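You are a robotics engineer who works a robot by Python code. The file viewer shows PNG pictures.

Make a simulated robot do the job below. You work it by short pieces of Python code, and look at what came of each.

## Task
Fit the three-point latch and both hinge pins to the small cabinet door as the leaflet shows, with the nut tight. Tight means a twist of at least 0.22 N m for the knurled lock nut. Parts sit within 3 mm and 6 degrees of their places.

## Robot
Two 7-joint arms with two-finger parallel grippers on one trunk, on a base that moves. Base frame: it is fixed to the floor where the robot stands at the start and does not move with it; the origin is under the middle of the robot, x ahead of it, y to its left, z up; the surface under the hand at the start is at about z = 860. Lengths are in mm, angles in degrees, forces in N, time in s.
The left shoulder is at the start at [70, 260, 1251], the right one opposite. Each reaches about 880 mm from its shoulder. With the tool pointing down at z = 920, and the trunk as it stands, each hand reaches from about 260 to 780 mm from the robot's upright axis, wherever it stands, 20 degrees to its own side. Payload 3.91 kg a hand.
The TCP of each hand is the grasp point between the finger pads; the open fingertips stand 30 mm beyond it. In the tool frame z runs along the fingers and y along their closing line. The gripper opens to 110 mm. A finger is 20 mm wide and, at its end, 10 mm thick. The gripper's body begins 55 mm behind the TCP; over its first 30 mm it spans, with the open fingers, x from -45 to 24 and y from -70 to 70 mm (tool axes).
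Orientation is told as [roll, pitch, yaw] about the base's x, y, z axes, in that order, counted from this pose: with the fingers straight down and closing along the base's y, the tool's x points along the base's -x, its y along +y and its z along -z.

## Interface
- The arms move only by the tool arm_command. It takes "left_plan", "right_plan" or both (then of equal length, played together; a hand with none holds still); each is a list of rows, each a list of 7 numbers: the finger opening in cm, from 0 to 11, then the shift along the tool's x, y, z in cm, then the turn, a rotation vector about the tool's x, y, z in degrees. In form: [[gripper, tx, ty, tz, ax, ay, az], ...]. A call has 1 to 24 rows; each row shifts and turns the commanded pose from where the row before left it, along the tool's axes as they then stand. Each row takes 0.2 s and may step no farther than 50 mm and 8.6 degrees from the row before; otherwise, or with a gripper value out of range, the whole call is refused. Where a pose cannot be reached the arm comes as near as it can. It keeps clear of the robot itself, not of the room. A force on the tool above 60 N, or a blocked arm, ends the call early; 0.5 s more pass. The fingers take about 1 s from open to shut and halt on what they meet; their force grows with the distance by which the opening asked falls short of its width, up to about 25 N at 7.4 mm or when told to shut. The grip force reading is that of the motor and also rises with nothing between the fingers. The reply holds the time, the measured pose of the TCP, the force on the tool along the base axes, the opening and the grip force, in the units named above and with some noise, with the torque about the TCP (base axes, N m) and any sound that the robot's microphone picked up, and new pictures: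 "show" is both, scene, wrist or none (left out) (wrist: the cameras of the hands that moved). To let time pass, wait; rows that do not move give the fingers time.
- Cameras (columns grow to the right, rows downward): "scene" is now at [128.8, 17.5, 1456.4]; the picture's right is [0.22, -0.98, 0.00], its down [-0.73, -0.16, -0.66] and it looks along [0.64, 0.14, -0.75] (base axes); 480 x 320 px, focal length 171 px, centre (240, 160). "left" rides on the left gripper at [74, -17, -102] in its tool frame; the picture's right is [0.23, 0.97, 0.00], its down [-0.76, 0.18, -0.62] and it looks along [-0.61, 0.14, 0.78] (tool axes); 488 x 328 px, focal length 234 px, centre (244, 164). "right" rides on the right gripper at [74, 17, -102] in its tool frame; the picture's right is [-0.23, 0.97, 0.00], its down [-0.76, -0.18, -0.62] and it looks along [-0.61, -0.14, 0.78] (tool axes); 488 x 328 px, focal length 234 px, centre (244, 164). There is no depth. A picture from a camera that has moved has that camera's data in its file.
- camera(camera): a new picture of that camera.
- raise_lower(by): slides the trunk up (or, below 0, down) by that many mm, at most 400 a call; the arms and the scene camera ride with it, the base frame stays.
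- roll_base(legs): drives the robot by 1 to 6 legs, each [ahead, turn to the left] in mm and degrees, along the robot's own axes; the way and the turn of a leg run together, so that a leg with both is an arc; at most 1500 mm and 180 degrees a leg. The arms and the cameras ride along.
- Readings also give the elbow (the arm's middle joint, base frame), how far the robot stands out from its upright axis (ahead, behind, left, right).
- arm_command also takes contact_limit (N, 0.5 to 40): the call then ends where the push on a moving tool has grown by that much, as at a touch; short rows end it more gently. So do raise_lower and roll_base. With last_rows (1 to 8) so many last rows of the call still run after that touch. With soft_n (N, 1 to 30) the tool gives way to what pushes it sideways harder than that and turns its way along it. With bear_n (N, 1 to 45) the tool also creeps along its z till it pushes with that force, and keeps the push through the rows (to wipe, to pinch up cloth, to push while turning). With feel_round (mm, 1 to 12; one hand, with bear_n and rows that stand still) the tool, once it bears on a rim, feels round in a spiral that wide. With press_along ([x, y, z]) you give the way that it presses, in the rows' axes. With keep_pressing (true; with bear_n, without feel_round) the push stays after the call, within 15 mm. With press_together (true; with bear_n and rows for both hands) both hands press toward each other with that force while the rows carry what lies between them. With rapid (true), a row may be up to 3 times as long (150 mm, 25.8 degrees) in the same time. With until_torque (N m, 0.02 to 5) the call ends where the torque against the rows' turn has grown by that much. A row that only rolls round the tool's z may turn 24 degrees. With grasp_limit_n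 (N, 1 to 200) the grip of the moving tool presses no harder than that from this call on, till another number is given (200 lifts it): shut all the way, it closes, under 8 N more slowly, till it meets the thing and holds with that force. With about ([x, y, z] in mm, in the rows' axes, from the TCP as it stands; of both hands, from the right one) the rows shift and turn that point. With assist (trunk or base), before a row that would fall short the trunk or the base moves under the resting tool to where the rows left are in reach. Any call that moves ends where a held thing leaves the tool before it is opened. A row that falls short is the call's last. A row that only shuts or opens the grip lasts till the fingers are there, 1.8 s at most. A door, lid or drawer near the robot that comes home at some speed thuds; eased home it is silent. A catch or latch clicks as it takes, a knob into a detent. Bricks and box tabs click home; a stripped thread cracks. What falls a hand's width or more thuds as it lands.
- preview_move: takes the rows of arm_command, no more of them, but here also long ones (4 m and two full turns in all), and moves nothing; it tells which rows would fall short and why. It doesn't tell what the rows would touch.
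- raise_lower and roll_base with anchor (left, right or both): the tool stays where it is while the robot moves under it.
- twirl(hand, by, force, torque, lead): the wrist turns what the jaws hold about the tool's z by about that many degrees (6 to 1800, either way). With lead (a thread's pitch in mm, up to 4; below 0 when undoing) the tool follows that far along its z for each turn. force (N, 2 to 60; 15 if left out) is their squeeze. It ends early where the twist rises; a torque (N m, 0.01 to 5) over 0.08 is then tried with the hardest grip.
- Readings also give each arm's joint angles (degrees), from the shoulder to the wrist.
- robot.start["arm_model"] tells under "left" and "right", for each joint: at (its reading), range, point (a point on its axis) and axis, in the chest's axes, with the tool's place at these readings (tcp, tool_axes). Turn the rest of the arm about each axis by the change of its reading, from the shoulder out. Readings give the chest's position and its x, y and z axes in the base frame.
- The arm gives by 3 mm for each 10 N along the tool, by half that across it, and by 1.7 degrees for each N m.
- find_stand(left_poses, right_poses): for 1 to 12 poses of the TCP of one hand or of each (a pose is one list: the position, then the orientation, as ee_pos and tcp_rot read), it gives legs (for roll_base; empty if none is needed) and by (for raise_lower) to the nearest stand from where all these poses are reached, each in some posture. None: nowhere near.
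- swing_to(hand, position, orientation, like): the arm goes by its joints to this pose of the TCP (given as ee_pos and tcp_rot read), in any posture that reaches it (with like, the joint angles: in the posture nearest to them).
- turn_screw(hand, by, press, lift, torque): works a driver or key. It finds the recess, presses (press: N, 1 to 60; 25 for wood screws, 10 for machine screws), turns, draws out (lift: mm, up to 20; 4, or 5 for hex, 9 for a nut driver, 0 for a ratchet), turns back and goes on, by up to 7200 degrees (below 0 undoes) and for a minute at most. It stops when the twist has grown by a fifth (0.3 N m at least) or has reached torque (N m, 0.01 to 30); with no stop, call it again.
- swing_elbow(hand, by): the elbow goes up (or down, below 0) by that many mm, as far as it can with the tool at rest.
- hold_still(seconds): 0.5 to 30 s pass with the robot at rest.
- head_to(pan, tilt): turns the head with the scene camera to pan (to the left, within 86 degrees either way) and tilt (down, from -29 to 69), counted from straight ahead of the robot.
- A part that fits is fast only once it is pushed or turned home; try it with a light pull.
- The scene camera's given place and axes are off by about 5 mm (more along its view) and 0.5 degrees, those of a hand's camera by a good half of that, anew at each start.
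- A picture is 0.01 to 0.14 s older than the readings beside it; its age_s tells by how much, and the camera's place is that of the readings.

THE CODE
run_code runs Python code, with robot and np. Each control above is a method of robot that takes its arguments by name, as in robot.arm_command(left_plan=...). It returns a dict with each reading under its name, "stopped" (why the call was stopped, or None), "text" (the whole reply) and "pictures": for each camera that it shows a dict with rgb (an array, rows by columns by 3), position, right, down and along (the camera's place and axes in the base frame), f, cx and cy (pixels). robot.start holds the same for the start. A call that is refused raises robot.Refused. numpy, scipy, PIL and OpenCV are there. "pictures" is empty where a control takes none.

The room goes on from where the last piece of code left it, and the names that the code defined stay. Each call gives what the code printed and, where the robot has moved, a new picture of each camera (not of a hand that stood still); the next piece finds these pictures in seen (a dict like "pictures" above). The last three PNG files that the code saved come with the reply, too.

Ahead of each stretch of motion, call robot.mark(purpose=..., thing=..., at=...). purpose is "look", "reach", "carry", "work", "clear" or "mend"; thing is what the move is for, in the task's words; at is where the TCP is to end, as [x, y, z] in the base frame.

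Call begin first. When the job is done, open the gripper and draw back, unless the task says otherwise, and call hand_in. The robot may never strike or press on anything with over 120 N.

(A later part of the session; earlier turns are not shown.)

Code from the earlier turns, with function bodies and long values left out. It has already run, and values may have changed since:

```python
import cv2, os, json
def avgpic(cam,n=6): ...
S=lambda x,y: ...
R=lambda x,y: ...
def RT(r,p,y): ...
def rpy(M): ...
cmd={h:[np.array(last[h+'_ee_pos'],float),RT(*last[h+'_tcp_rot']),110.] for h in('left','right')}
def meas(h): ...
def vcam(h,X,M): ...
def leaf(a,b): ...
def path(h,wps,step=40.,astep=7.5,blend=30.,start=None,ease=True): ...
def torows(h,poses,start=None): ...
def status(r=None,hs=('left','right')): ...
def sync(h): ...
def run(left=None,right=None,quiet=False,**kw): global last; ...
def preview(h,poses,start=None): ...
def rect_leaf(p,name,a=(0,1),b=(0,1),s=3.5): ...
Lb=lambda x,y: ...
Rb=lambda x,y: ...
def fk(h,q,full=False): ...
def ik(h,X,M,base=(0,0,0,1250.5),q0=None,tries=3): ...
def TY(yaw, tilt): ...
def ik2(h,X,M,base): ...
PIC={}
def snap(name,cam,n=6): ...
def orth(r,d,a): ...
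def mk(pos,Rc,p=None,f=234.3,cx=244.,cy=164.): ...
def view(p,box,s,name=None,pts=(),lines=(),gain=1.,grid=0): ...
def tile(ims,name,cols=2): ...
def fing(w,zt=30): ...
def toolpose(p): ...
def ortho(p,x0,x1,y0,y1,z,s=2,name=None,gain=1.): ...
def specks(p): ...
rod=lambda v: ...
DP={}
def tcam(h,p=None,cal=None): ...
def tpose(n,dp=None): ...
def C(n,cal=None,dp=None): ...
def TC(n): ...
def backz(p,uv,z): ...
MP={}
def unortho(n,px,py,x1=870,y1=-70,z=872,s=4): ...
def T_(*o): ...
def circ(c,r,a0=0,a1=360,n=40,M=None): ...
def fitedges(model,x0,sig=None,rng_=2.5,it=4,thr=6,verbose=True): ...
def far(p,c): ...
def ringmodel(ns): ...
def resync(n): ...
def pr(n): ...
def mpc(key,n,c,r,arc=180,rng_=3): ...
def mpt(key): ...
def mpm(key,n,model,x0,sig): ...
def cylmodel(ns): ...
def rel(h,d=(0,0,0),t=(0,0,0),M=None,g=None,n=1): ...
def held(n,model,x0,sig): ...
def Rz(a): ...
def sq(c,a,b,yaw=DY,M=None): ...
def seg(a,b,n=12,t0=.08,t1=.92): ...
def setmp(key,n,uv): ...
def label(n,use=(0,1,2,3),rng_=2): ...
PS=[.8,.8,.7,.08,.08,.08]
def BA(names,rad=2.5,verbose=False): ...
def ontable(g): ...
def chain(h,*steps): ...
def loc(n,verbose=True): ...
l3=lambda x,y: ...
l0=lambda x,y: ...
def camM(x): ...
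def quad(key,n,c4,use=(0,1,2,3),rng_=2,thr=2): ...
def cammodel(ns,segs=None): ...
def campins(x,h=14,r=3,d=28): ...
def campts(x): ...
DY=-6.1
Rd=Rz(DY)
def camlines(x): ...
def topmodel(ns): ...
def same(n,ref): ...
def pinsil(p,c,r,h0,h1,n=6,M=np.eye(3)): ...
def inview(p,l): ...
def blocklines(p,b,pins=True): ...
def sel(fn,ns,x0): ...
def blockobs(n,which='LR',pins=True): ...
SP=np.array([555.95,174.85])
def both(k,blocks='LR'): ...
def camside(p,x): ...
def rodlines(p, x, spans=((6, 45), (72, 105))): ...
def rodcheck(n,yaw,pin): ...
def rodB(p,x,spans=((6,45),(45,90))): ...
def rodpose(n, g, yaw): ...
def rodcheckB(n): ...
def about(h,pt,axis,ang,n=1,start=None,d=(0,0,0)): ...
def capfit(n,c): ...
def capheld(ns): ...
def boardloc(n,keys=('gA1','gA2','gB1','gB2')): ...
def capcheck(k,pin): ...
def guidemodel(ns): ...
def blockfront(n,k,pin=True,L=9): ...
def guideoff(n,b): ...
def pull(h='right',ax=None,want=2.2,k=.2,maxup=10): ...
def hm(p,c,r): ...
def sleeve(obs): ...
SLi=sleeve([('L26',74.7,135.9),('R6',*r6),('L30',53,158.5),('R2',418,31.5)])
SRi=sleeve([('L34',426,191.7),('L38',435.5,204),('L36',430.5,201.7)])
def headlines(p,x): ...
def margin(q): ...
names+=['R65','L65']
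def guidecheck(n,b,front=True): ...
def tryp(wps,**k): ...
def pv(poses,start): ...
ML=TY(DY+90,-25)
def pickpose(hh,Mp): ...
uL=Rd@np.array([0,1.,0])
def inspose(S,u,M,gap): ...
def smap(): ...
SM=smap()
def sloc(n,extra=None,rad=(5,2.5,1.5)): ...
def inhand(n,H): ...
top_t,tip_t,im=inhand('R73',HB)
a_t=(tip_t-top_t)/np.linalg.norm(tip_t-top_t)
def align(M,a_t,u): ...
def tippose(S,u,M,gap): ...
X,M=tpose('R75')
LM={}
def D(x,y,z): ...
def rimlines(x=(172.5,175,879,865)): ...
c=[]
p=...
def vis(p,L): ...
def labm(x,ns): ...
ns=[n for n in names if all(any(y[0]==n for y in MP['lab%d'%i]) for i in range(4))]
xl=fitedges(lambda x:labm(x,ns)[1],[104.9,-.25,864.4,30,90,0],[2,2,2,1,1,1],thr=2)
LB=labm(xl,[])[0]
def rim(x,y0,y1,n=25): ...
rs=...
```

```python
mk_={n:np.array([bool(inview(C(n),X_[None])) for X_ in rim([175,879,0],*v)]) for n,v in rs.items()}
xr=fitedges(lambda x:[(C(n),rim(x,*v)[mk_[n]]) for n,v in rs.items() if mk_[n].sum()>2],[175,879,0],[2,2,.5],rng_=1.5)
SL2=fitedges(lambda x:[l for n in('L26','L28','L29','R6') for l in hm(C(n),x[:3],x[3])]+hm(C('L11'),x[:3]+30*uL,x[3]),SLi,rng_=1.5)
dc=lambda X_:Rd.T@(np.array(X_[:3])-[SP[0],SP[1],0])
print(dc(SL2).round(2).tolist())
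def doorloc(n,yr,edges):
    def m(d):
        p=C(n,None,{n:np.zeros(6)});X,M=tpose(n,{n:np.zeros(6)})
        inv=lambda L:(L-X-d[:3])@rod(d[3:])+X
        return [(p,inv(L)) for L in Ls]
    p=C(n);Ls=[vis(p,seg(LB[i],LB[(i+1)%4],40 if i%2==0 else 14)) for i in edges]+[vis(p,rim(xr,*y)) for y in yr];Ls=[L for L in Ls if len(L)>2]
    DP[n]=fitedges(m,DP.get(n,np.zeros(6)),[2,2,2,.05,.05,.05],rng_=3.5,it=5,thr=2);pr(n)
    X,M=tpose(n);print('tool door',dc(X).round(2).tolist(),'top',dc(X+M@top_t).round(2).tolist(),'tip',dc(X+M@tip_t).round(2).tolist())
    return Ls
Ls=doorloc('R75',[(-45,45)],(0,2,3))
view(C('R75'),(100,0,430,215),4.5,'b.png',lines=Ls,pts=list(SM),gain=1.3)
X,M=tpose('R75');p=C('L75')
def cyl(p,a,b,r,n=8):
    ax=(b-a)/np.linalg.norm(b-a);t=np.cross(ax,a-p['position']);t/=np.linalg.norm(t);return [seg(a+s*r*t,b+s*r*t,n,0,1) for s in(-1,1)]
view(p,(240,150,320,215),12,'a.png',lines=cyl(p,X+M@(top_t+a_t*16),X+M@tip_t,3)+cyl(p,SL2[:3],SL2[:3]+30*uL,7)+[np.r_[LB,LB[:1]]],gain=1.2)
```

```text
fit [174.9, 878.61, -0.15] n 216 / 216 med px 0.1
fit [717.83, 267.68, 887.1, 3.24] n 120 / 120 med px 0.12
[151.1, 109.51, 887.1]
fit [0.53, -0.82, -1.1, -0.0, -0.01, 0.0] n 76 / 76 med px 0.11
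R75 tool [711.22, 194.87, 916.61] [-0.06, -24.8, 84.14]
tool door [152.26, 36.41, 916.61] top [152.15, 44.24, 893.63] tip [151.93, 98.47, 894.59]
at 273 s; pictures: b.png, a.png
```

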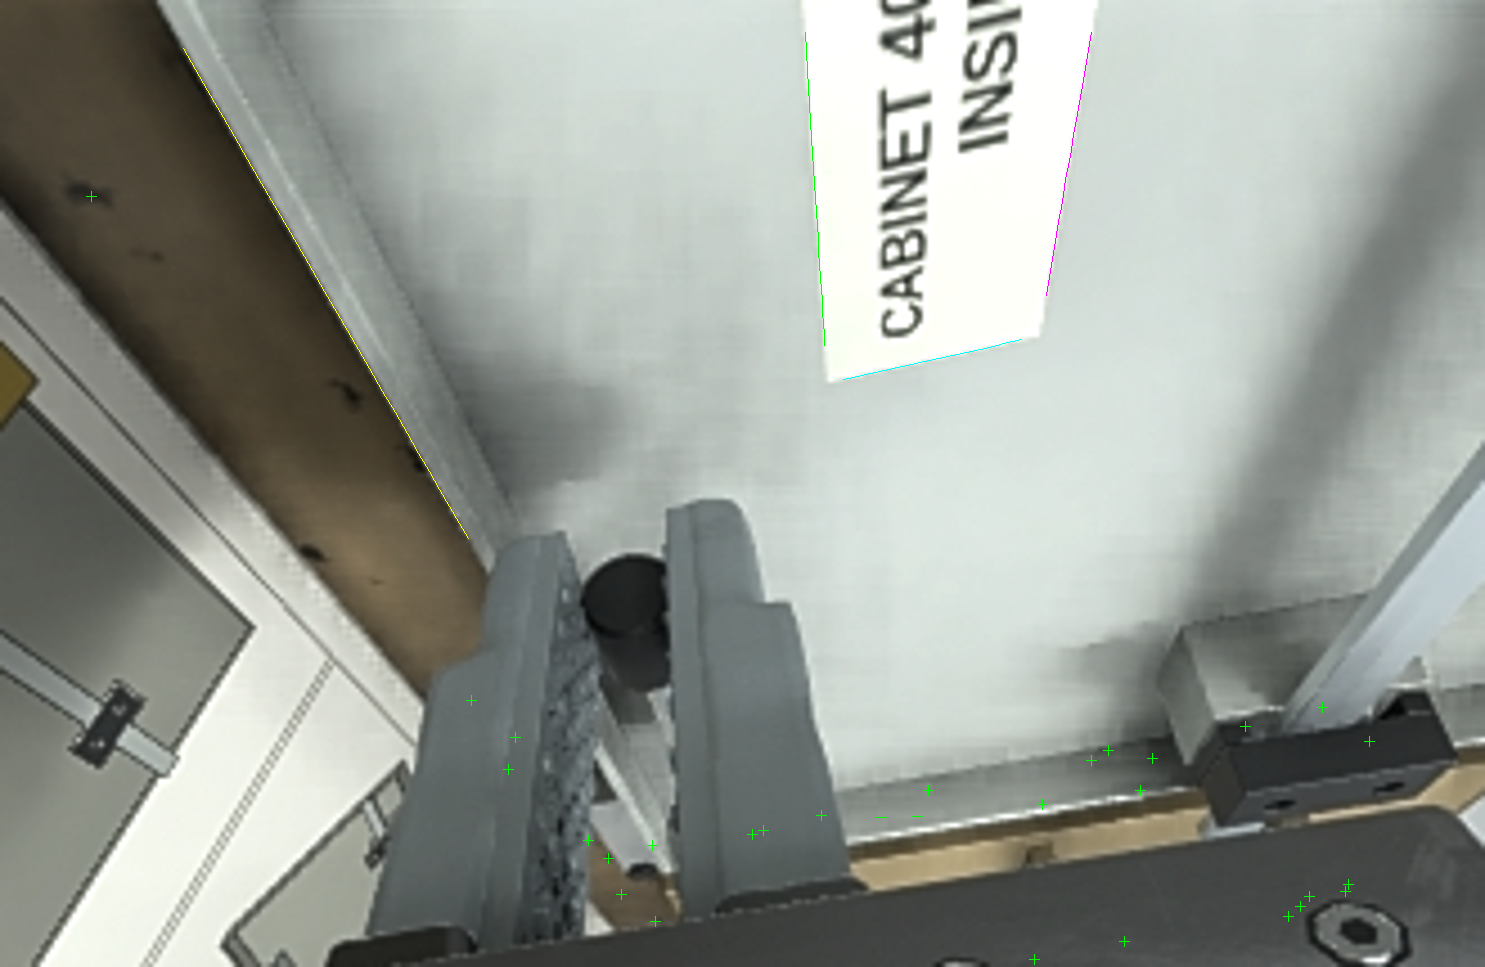

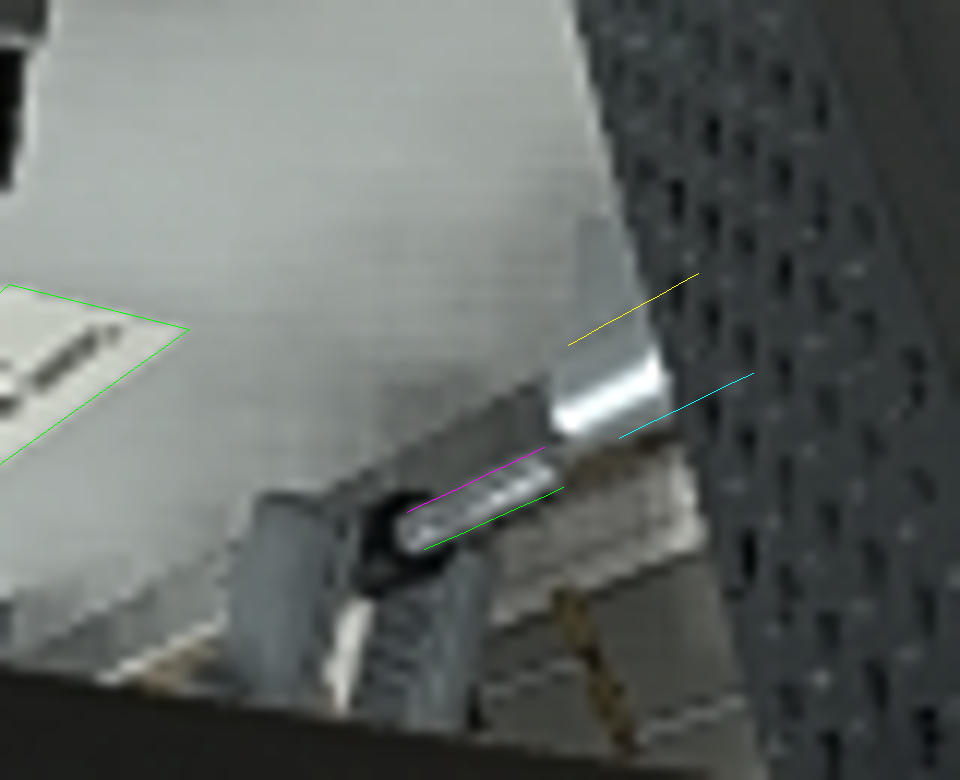

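```python
uL=Rz(DY-.12)@np.array([0,1.,0]);uR=-uL
def shaft(nl,nr):
    X,M=tpose(nr);p=C(nl);a=X+M@(top_t+a_t*19);b=X+M@(tip_t-a_t*3)
    x=fitedges(lambda x:[(p,L) for L in cyl(p,a+[0,0,x[0]],b+[0,0,x[1]],x[2],14)],[0,0,3],[2,2,.5],rng_=1.2)
    s=fitedges(lambda x:[(p,cyl(p,SL2[:3]-uL*3+[0,0,x[0]],SL2[:3]+8*uL+[0,0,x[0]],7,10)[0])],[0],[2],rng_=1.2)
    return view(p,(255,160,310,205),16,lines=cyl(p,a,b,3)+cyl(p,SL2[:3],SL2[:3]+30*uL,7)+cyl(p,SL2[:3],SL2[:3]+30*uL,3),gain=1.2)
shaft('L75','R75')
fitedges(lambda x:[(p,seg(LB[i],LB[(i+1)%4],14)+[x[0],0,x[1]]) for i in range(4)],[0,0],[2,2],rng_=1.2,thr=2)
MLa=TY(DY-.12+90,-24.2);resync('R75')
tgt=tippose(SL2,uL,MLa,3.5);print(tgt-cmd['right'][0])
P=path('right',[(tgt,MLa,None)],step=6);P+=[P[-1]]*2
r=run(right=P)
snap('R76','right');snap('L76','left');same('L76','L65')
Ls=doorloc('R76',[(-35,50)],(0,2,3));shaft('L76','R76').save('a.png');print(dc(SL2))
```

```text
fit [0.23, -0.83, 2.78] n 26 / 28 med px 0.1
fit [0.69] n 10 / 10 med px 0.1
fit [-0.32, 0.4] n 55 / 56 med px 0.12
[-0.3  7.8 -6.8]
t 273.8 stopped None
right pos [711.2, 202.6, 908.1] rot [0.0, -24.1, 83.5] F [0.4, -0.4, -0.6] T [-0.02, 0.02, 0.02] w 12.6 gf 25.0
  >> left_mean force: [0.33, -0.46, 0.32]
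  >> right_mean force: [0.44, 0.41, -0.01]
  >> right joints allow a turn about the tool's z of: [80.0, -280.0]
fit [-0.96, -1.53, 0.85, -0.01, -0.0, 0.01] n 74 / 74 med px 0.12
R76 tool [710.04, 202.65, 910.3] [0.07, -24.05, 83.65]
tool door [150.27, 44.01, 910.3] top [150.17, 51.54, 887.22] tip [150.35, 105.78, 887.46]
fit [0.01, -0.65, 2.69] n 25 / 28 med px 0.1
fit [0.59] n 10 / 10 med px 0.12
[151.1 109.5 887.1]
at 274 s; pictures: scene, right, a.png
```

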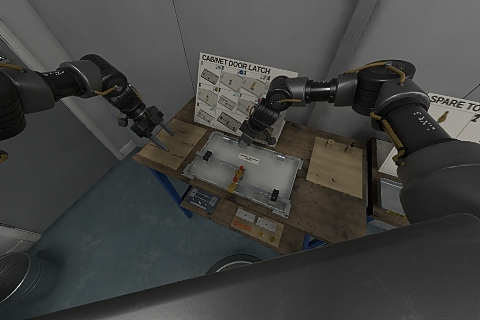

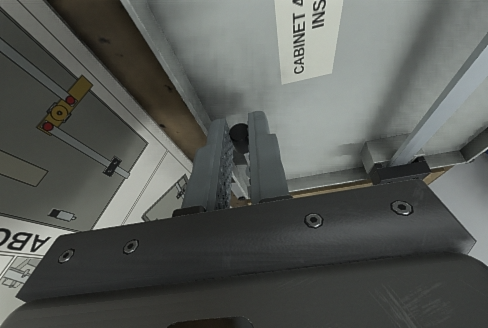

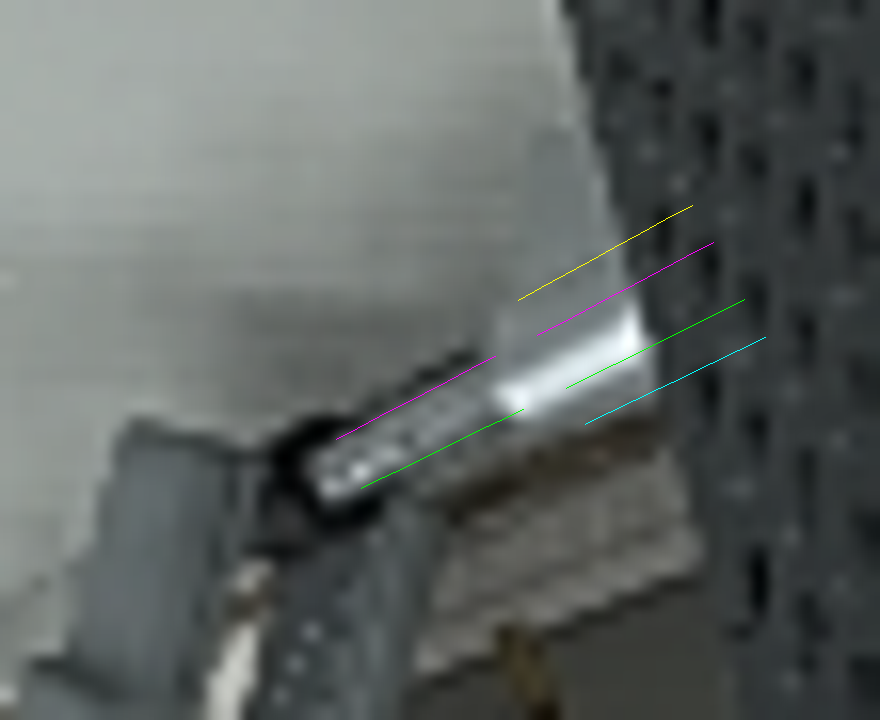

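```python
X,M=tpose('R76');tip_t=tip_t+M.T@np.array([0,0,-.95]);top_t=top_t+M.T@np.array([0,0,-.05]);a_t=(tip_t-top_t)/np.linalg.norm(tip_t-top_t)
MLa=align(ML,a_t,uL);print(rpy(MLa));resync('R76')
tgt=tippose(SL2,uL,MLa,2.0);print(Rd.T@(tgt-X))
r=run(right=chain('right',dict(d=(tgt-X)*.85,M=MLa),dict(n=2)))
snap('R77','right');snap('L77','left');same('L77','L65')
Ls=doorloc('R77',[(-35,50)],(0,2,3));shaft('L77','R77').save('a.png');print(dc(SL2))
```

```text
[  0.  -24.7  83.8]
[ 0.8  1.4 -0.2]
t 274.5 stopped None
right pos [710.9, 205.2, 909.1] rot [-0.1, -24.7, 83.6] F [-0.4, -0.7, 0.3] T [0.0, 0.0, -0.01] w 12.6 gf 24.8
  >> left_mean force: [-0.03, 0.19, -0.24]
  >> right_mean force: [0.48, 0.45, 0.24]
  >> right joints allow a turn about the tool's z of: [80.0, -280.0]
fit [-1.26, 0.47, -0.33, -0.0, -0.0, 0.01] n 73 / 73 med px 0.11
R77 tool [710.64, 204.34, 909.92] [-0.16, -24.65, 83.69]
tool door [150.68, 45.76, 909.92] top [150.67, 53.54, 886.87] tip [150.91, 107.78, 886.79]
fit [0.19, 0.23, 2.7] n 22 / 28 med px 0.13
fit [0.77] n 10 / 10 med px 0.15
[151.1 109.5 887.1]
at 275 s; pictures: scene, a.png
```

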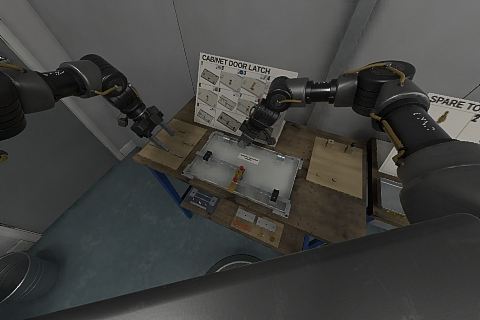

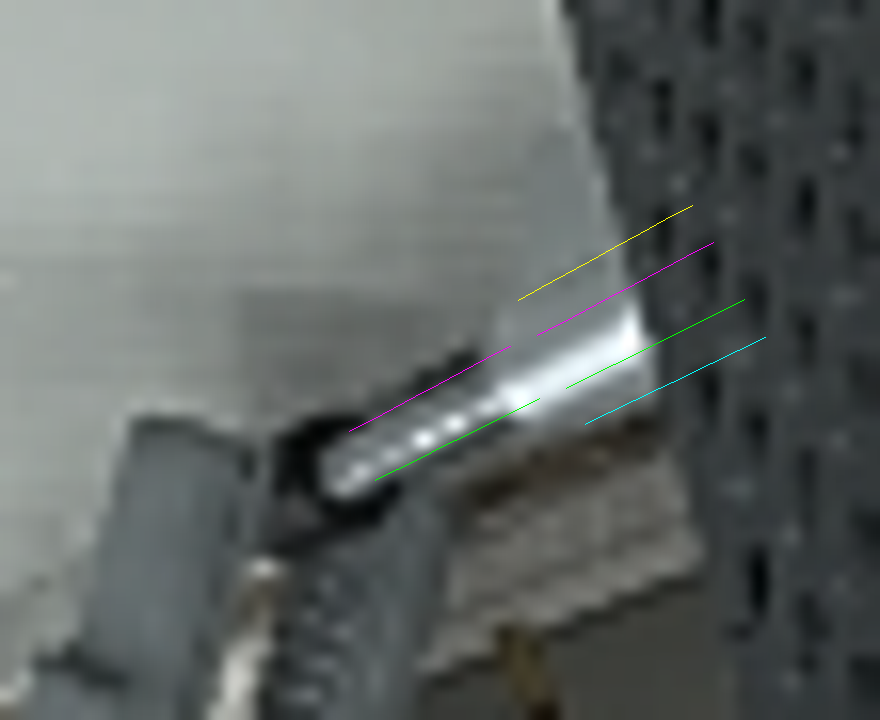

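```python
fin=tippose(SL2,uL,MLa,-38.5)
robot.mark(purpose='work',thing='first hinge pin',at=[float(v) for v in fin])
r=run(right=chain('right',dict(d=uL*1+Rd@[.2,0,.35]),dict(d=uL*6,n=4),dict(d=uL*24,n=6)),contact_limit=3.5)
print(r.get('heard'))
snap('R78','right');snap('L78','left');same('L78','L65')
Ls=doorloc('R78',[(-5,55)],(0,2,3));X,M=tpose('R78');p=C('L78')
view(p,(255,160,310,205),16,'a.png',lines=cyl(p,X+M@(top_t+a_t*16),X+M@tip_t,3),gain=1.2)
```

```text
t 277.3 stopped None
right pos [713.2, 236.0, 908.4] rot [-0.2, -24.7, 83.5] F [2.8, -1.7, -0.2] T [-0.01, -0.06, -0.06] w 12.6 gf 24.6
  >> right joints allow a turn about the tool's z of: [90.0, -290.0]
None
fit [-0.9, -0.47, 0.32, -0.0, -0.0, 0.01] n 39 / 39 med px 0.09
R78 tool [713.37, 234.68, 910.16] [-0.1, -24.7, 83.49]
tool door [150.17, 76.22, 910.16] top [150.16, 84.01, 887.12] tip [150.56, 138.26, 887.08]
at 277 s; pictures: scene, right, a.png
```

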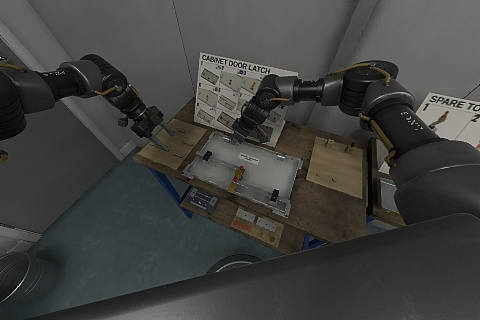

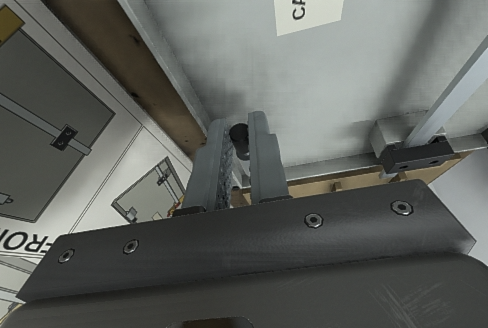

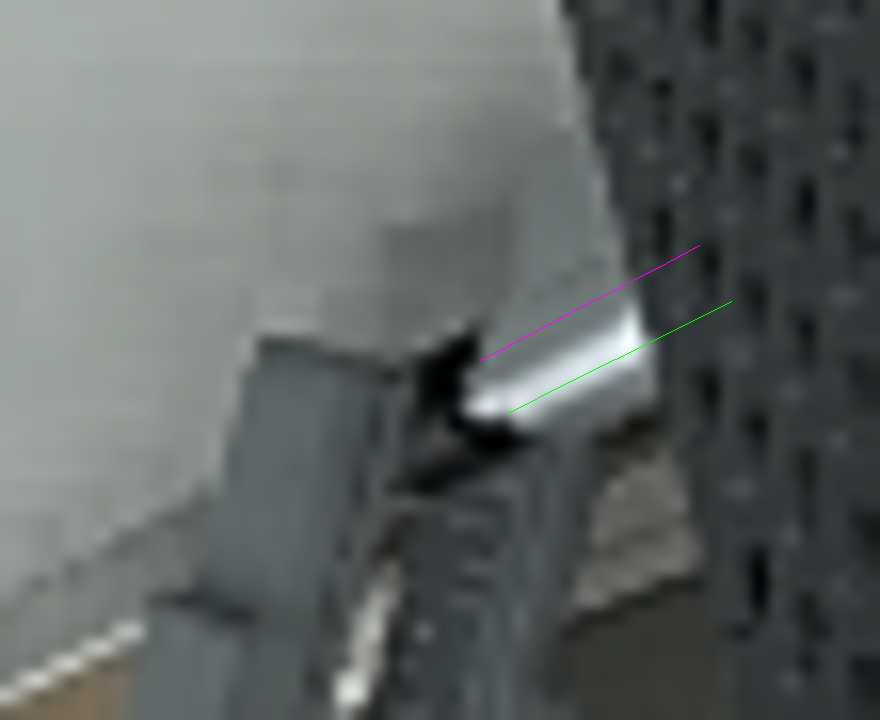

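```python
r=run(right=chain('right',dict(d=uL*2.5+Rd@[.7,0,0]),dict(d=uL*7.5,n=4)),contact_limit=4)
print(r.get('heard'))
snap('R79','right');Ls=doorloc('R79',[(5,60)],(0,2,3))
pa=[float(v) for v in cmd['right'][1].T@uL]
r=run(right=rel('right',n=8),bear_n=16,press_along=pa);print(r.get('heard'))
snap('R80','right');snap('L80','left');same('L80','L65')
Ls=doorloc('R80',[(5,60)],(0,2,3));X,M=tpose('R80');p=C('L80')
tile([view(p,(255,160,310,205),13,lines=cyl(p,X+M@(top_t+a_t*16),X+M@tip_t,3),gain=1.2)]+[view(C(n),(205,100,285,180),8,gain=1.8) for n in('R77','R79','R80')],'a.png')
```

```text
t 278.5 stopped None
right pos [715.6, 243.5, 909.4] rot [-0.1, -24.5, 83.8] F [-0.3, -3.2, -2.0] T [-0.06, 0.03, 0.01] w 12.6 gf 24.5
  >> right joints allow a turn about the tool's z of: [90.0, -290.0]
None
fit [0.55, -1.0, -0.31, 0.01, -0.0, -0.01] n 27 / 27 med px 0.2
R79 tool [717.72, 243.57, 911.14] [-0.25, -24.43, 83.81]
tool door [153.55, 85.52, 911.14] top [153.56, 93.21, 888.06] tip [153.72, 147.45, 887.76]
t 280.3 stopped None
right pos [716.3, 246.6, 908.8] rot [0.1, -24.0, 83.7] F [-2.9, -15.3, 0.6] T [-0.31, 0.05, 0.07] w 12.7 gf 24.8
  >> left_mean force: [-0.15, 0.01, 0.16]
  >> right_mean force: [-2.83, -11.07, -0.27]
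  >> right joints allow a turn about the tool's z of: [90.0, -290.0]
None
fit [-0.5, -0.71, -0.66, 0.0, -0.0, -0.01] n 24 / 24 med px 0.11
R80 tool [715.45, 245.71, 910.52] [-0.06, -24.11, 83.89]
tool door [151.07, 87.41, 910.52] top [150.99, 94.97, 887.4] tip [151.0, 149.21, 886.81]
at 280 s; pictures: scene, right, a.png
```

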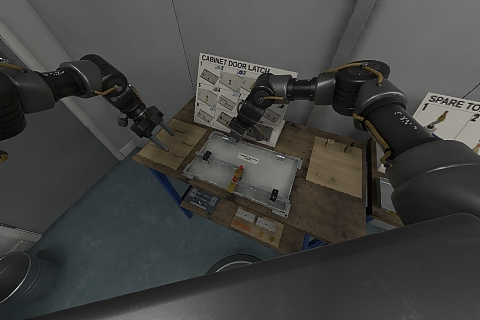

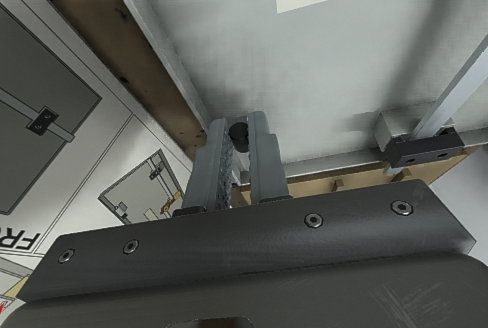

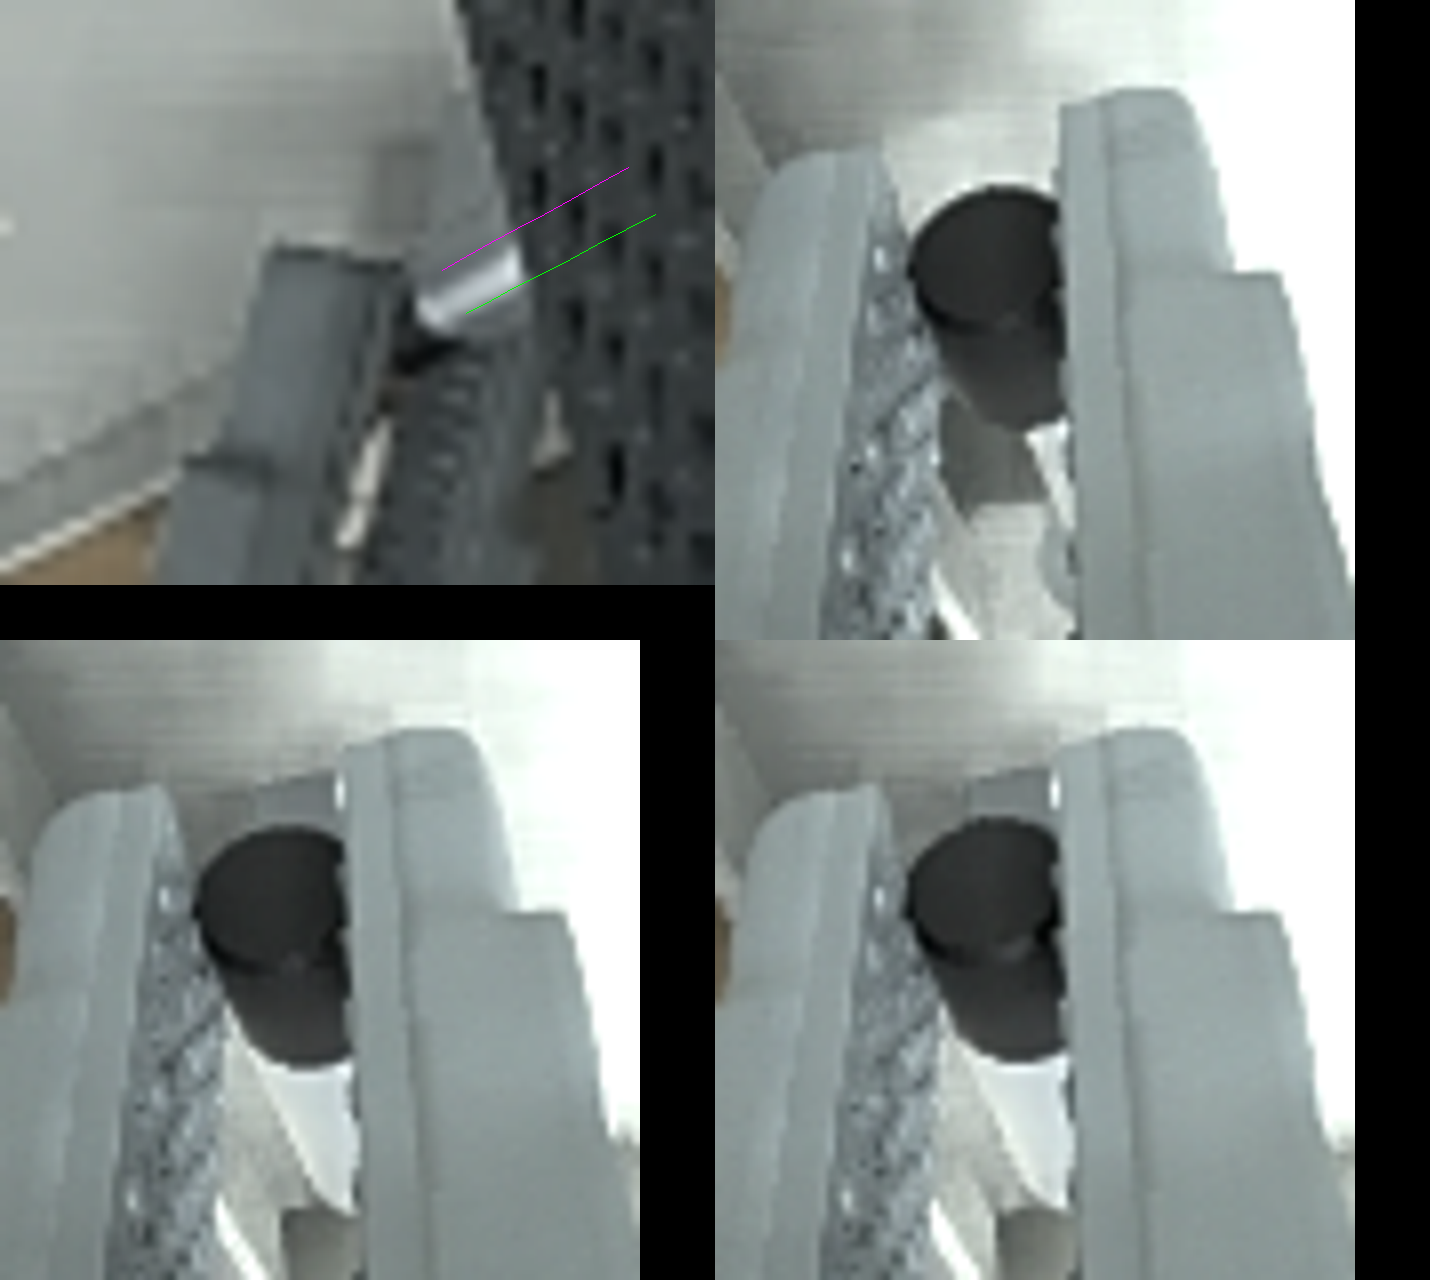

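```python
r=run(right=rel('right',n=7),bear_n=20,press_along=pa);print(r.get('heard'))
snap('R81','right');snap('L81','left');same('L81','L65')
Ls=doorloc('R81',[(5,60)],(0,2,3));X,M=tpose('R81');p=C('L81')
tile([view(C(n),(205,100,285,180),8,gain=1.8) for n in('R80','R81')],'a.png')
```

```text
t 281.9 stopped None
right pos [717.0, 247.6, 909.3] rot [0.1, -23.8, 83.8] F [-5.0, -20.0, 1.3] T [-0.38, 0.14, 0.06] w 12.6 gf 25.0
  >> left_mean force: [0.02, 0.13, -0.13]
  >> right_mean force: [-4.18, -17.4, 0.34]
  >> right joints allow a turn about the tool's z of: [90.0, -290.0]
None
fit [-0.11, -0.86, -0.52, 0.0, -0.0, -0.0] n 22 / 22 med px 0.0
R81 tool [716.17, 247.08, 909.61] [0.02, -23.78, 83.79]
tool door [151.64, 88.85, 909.61] top [151.53, 96.27, 886.45] tip [151.61, 150.5, 885.54]
at 282 s; pictures: scene, a.png
```

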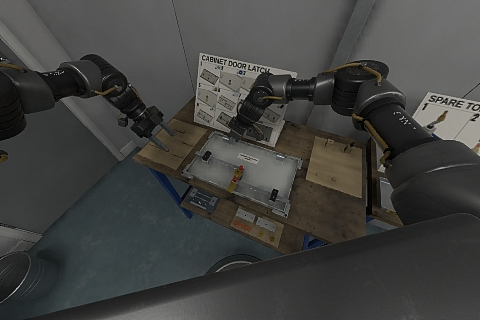

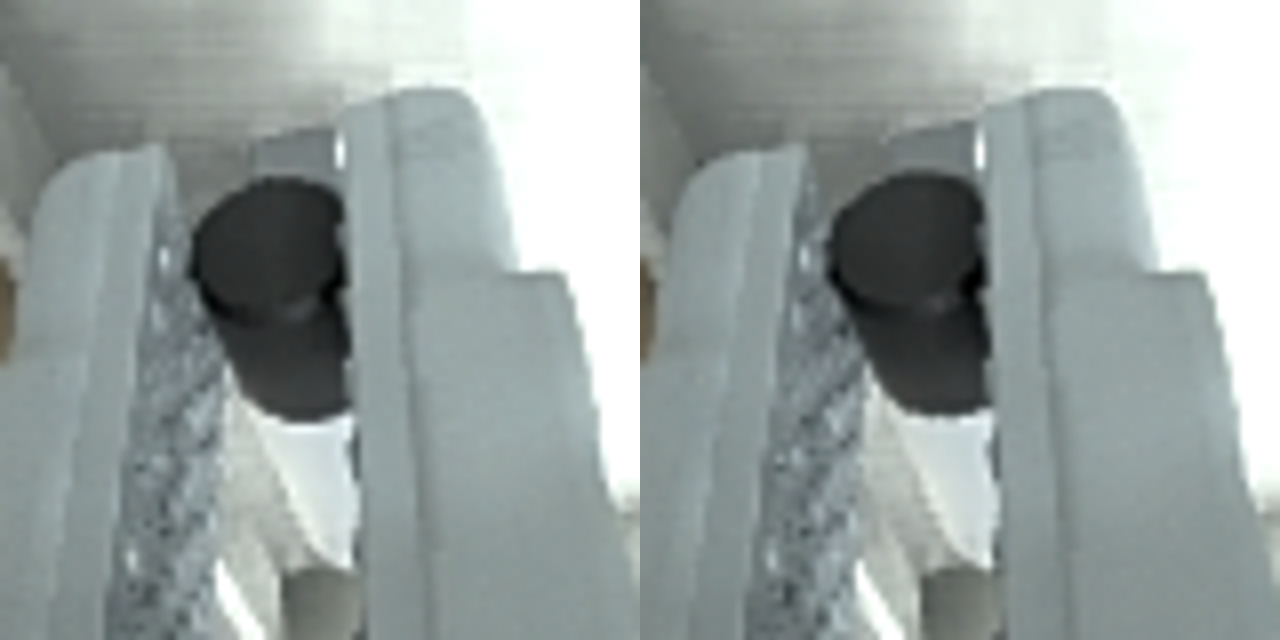

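```python
print([n for n in PIC])
import glob;print(glob.glob('*.png'))
tile([view(C(n),(0,0,488,328),1.6,gain=1.0).rotate(180) for n in ('L0','R2','L1','L11')],'a.png')
```

```text
['R3', 'L3', 'L0', 'R0', 'L1', 'L2', 'R2', 'S0', 'S2', 'R4', 'R5', '_t', 'R6', 'R7', 'R8', 'R9', 'L4', 'L5', 'L6', 'L7', 'L8', 'L9', 'L10', 'L11', 'R10', 'R11', 'R12', 'L12', 'R13', 'L13', 'R14', 'L14', 'R15', 'L15', 'R16', 'L16', 'R17', 'L17', 'R18', 'R19', 'L19', 'R20', 'L20', 'R21', 'L21', 'R22', 'L22', 'R23', 'L23', 'R24', 'L24', 'L25', 'L26', 'S26', 'L27', 'L28', 'L29', 'L30', 'S30', 'L31', 'L32', 'L33', 'L34', 'L35', 'L36', 'L37', 'L38', 'R39', 'R40', 'L40', 'R41', 'R42', 'L42', 'R43', 'L43', 'R44', 'L44', 'R45', 'L45', 'R46', 'R47', 'R48', 'L48', 'R49', 'L49', 'R50', 'L50', 'R51', 'L51', 'R52', 'L52', 'R53', 'L53', 'R54', 'R55', 'R56', 'R57', 'R58', 'R59', 'R60', 'R61', 'R62', 'R63', 'R64', 'L64', 'R65', 'L65', 'R66', 'R67', 'R68', 'R69', 'R70', 'R71', 'R72', 'R73', 'R74', 'R75', 'L75', 'R76', 'L76', 'R77', 'L77', 'R78', 'L78', 'R79', 'R80', 'L80', 'R81', 'L81']
['a.png', 'c.png', 'b.png']
at 282 s; pictures: a.png
```

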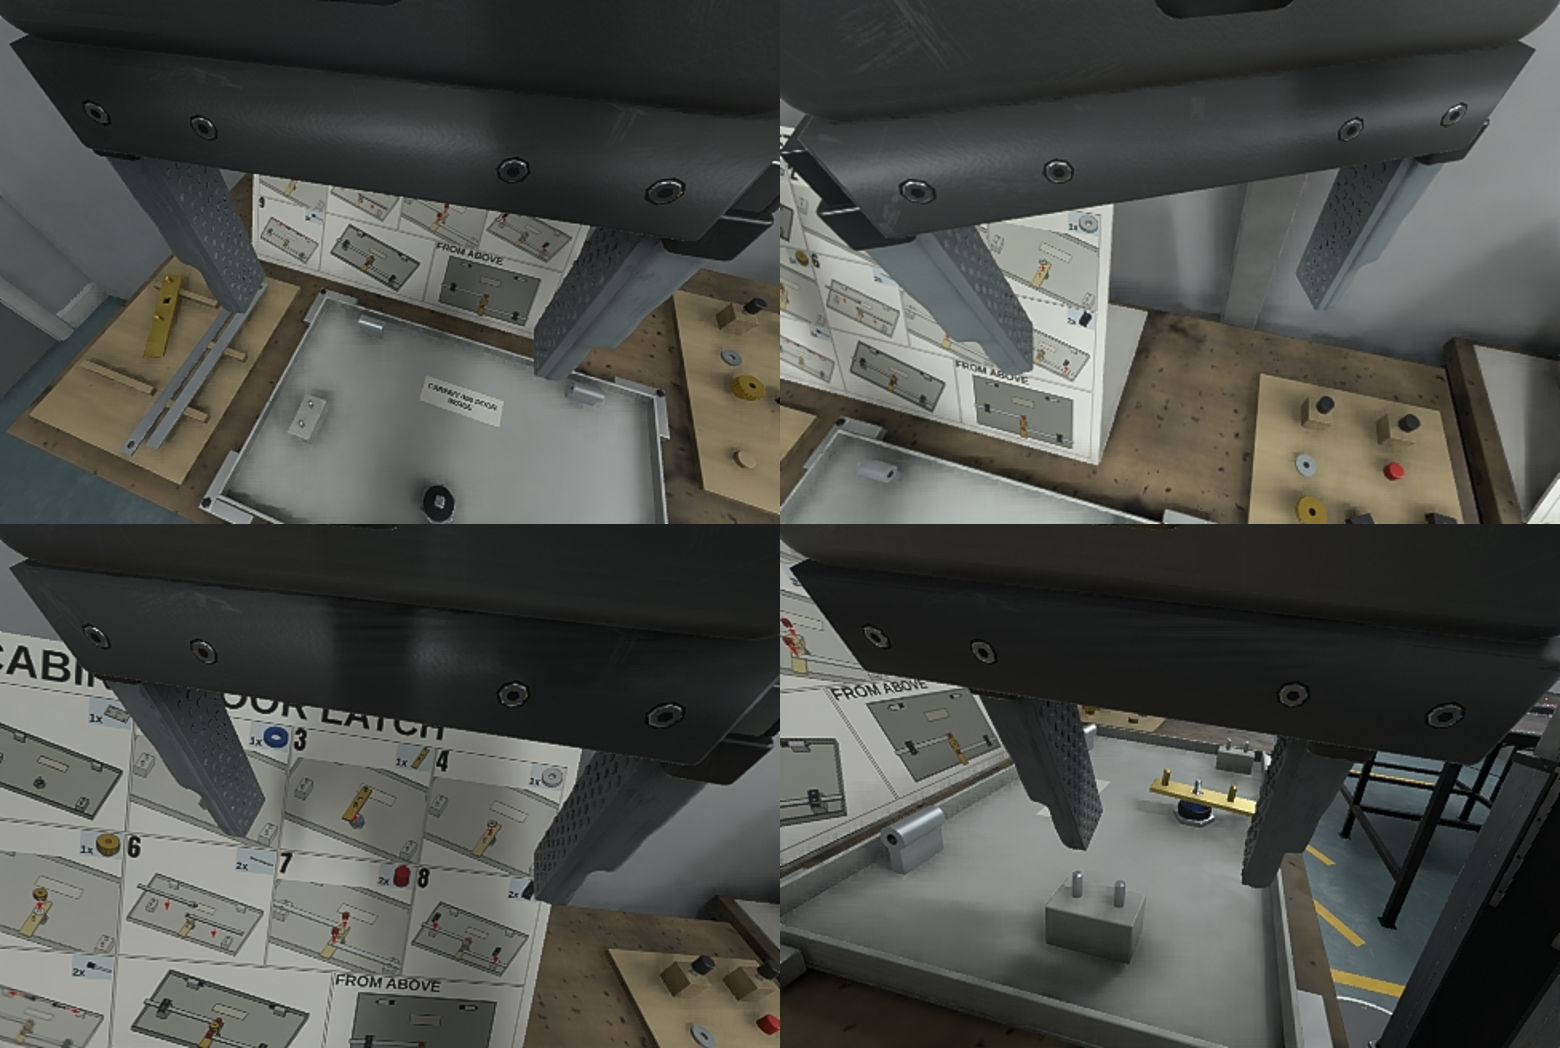

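```python
Ms=np.c_[Rd[:,0],[0,0,1.],-uL]
def seat(n,S,u,a0=(15,85)):
    p=C(n);Mx=np.c_[np.cross(u,[0,0,1.]),[0,0,1.],-u]
    m=lambda x:[(p,circ(S[:3]+u*(x[0]-x[1])+Mx[:,0]*x[2],7,a0[0]+15,a0[1]+25,12,M=Mx)),(p,circ(S[:3]+u*(30+x[0])+Mx[:,0]*x[2],7,a0[0]+10,a0[1]-30,6,M=Mx)),(p,circ(S[:3]+u*(x[0]-x[1]-15.2)+Mx[:,0]*x[2],6.7,-110,0,12,M=Mx))]+[(p,seg(S[:3]+u*(6+x[0])+Mx[:,0]*(7+x[2]),S[:3]+u*(28+x[0])+Mx[:,0]*(7+x[2]),8))]
    x=fitedges(m,[0,0,0],[3,3,3],rng_=2.5,thr=3)
    return view(p,(205,100,285,180),9,gain=1.8,lines=[l[1] for l in m(x)])
ims=[seat(n,SL2,uL) for n in('R80','R81')]
F=pull(ax=-uL,k=.17,maxup=6.5)
snap('R82','right');Ls=doorloc('R82',[(5,60)],(0,2,3));ims.append(seat('R82',SL2,uL));tile(ims,'a.png',3)
```

```text
fit [1.41, 0.4, 0.34] n 36 / 38 med px 0.11
fit [-0.12, -0.2, 0.58] n 37 / 38 med px 0.21
back 3.4 F [-2.99, -14.04, 0.31] [717.1, 247.5, 909.2] None None
back 6.5 F [-1.03, -7.98, -2.31] [717.0, 247.5, 909.2] None None
fit [-0.74, -0.05, -0.41, 0.0, -0.0, 0.0] n 24 / 24 med px 0.1
R82 tool [715.73, 246.42, 910.44] [-0.03, -24.09, 83.81]
tool door [151.27, 88.15, 910.44] top [151.19, 95.7, 887.31] tip [151.26, 149.94, 886.7]
fit [1.08, 0.29, 0.67] n 37 / 38 med px 0.19
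at 284 s; pictures: scene
```

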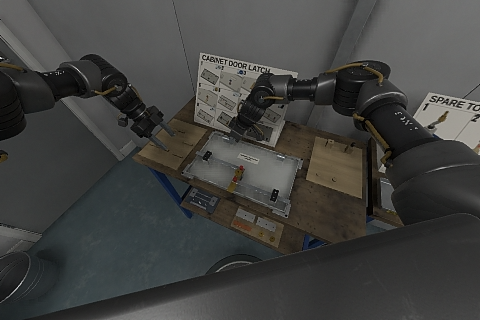

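```python
F=pull(ax=-uL,k=.5,maxup=8)
snap('R83','right');Ls=doorloc('R83',[(5,60)],(0,2,3));ims.append(seat('R83',SL2,uL));tile(ims[-2:],'a.png',2)
```

```text
back 5.1 F [-0.71, -0.66, -3.97] [716.9, 247.2, 909.3] None None
back 6.2 F [-2.17, 1.26, -5.41] [717.0, 247.1, 909.3] None None
back 6.6 F [-2.28, 0.76, -5.01] [717.4, 248.1, 908.1] None None
back 7.2 F [-0.73, 1.83, -2.87] [715.3, 246.0, 908.3] None None
fit [0.8, -0.68, 0.01, 0.0, -0.0, -0.01] n 19 / 21 med px 0.23
R83 tool [717.99, 246.31, 911.35] [0.02, -24.78, 83.94]
tool door [153.53, 88.28, 911.35] top [153.41, 96.1, 888.32] tip [153.34, 150.35, 888.35]
fit [1.58, -1.29, 3.19] n 20 / 38 med px 0.11
at 288 s; pictures: scene, a.png
```

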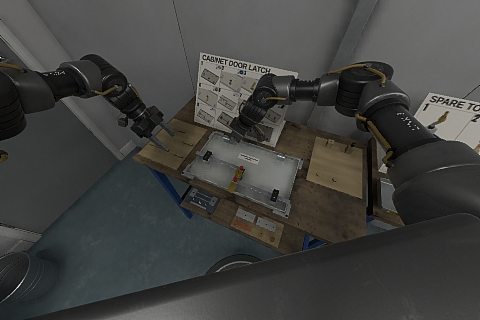

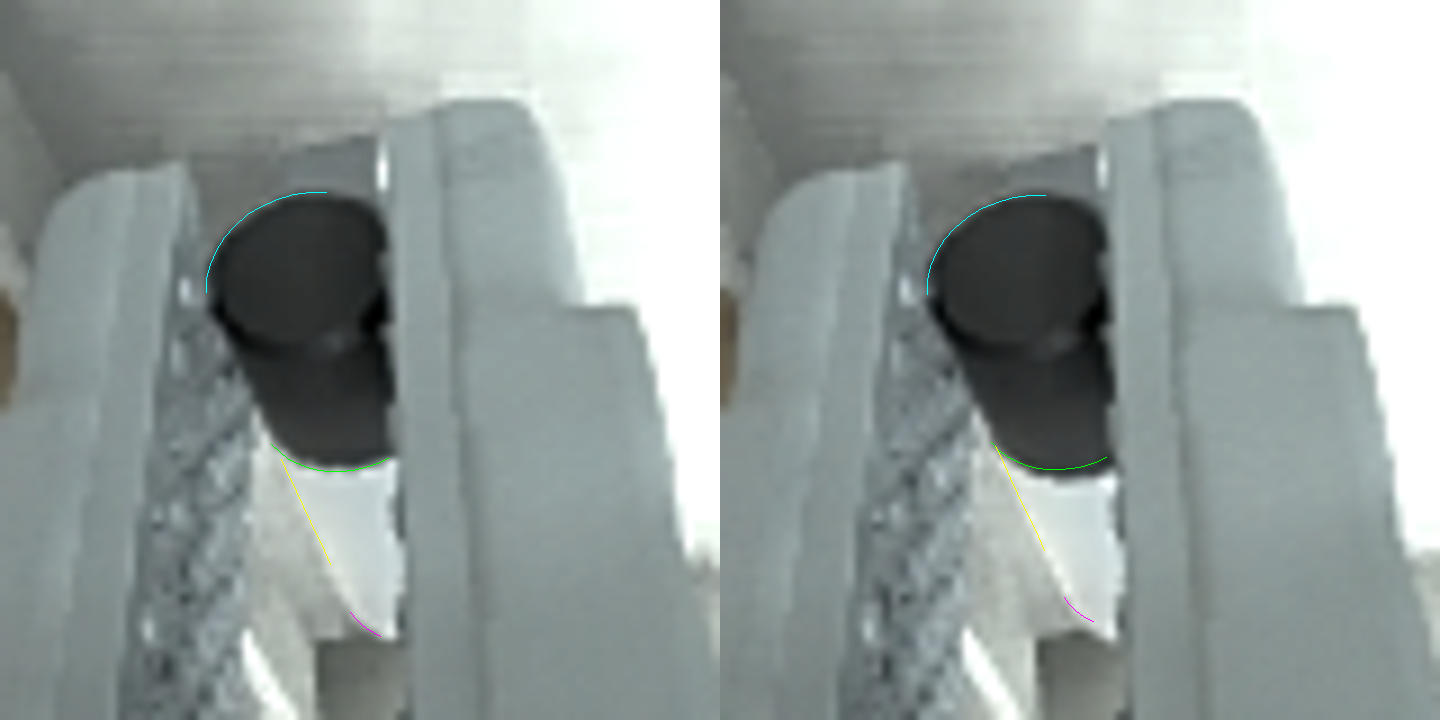

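```python
snap('L83','left');same('L83','L65')
def shift(a,b,box):
    g=lambda n:cv2.cvtColor(PIC[n]['rgb'].astype(np.float32),cv2.COLOR_RGB2GRAY)
    A=g(a)[box[1]:box[3],box[0]:box[2]];W=np.array([[1,0,box[0]],[0,1,box[1]]],np.float32)
    try: cc,W=cv2.findTransformECC(A,g(b),W,cv2.MOTION_TRANSLATION,(3,100,1e-6),None,1)
    except Exception as e: return None
    return (W[:,2]-box[:2]).round(2).tolist()
for n in('L77','L78','L80','L81','L83'):
    print(n,'guide',shift('L75',n,(204,126,250,172)),'corner',shift('L75',n,(154,92,172,118)),'bracket',shift('L75',n,(138,72,156,100)),'batten',shift('L75',n,(215,30,340,95)))
def prof(n):
    pts=np.array([[239+ (v-120)*.0 for v in range(108,128)],list(range(108,128))]).T
    g=cv2.cvtColor(PIC[n]['rgb'].astype(np.float32),cv2.COLOR_RGB2GRAY)
    def edge(u,v0,v1,s):
        vs=np.arange(v0,v1,.05).astype(np.float32);f=lambda o:cv2.remap(g,np.full_like(vs,u-.5)[None],(vs-.5+o)[None],cv2.INTER_CUBIC)[0]
        return round(float(vs[np.argmax(s*(f(.6)-f(-.6)))]),2)
    return edge(243,112,119.5,-1),edge(241,119.5,126,-1),edge(243,148,157,1),edge(246.5,166,176,-1),edge(243,166,176,-1)
for n in('R79','R80','R81','R82','R83'):print(n,prof(n))
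tile([view(C(n),(220,105,260,180),9,gain=1.8) for n in('R79','R80','R81','R83')],'a.png',4)
tile([view(C(n),(130,60,270,180),5.5,gain=1.4) for n in('L75','L83')],'b.png')
```

```text
L77 guide [-0.08, 0.04] corner [-0.1, 0.06] bracket [-0.11, 0.06] batten [-0.16, 0.08]
L78 guide [-0.36, 0.18] corner [-0.4, 0.13] bracket [-0.51, 0.09] batten [-0.52, 0.17]
L80 guide [0.64, -1.3] corner [0.36, -1.67] bracket [0.35, -1.65] batten [1.05, -2.23]
L81 guide [0.83, -1.59] corner [0.62, -2.2] bracket [0.62, -2.08] batten [1.42, -2.86]
L83 guide [-0.19, 0.0] corner [-0.28, 0.3] bracket [-0.17, 0.42] batten [-0.34, 0.54]
R79 (116.95, 123.2, 153.8, 170.95, 171.05)
R80 (115.95, 122.05, 152.95, 170.7, 170.95)
R81 (115.8, 121.3, 152.05, 170.2, 170.95)
R82 (115.3, 121.3, 152.05, 170.2, 170.95)
R83 (116.95, 121.3, 153.45, 170.05, 170.2)
at 288 s; pictures: a.png, b.png
```

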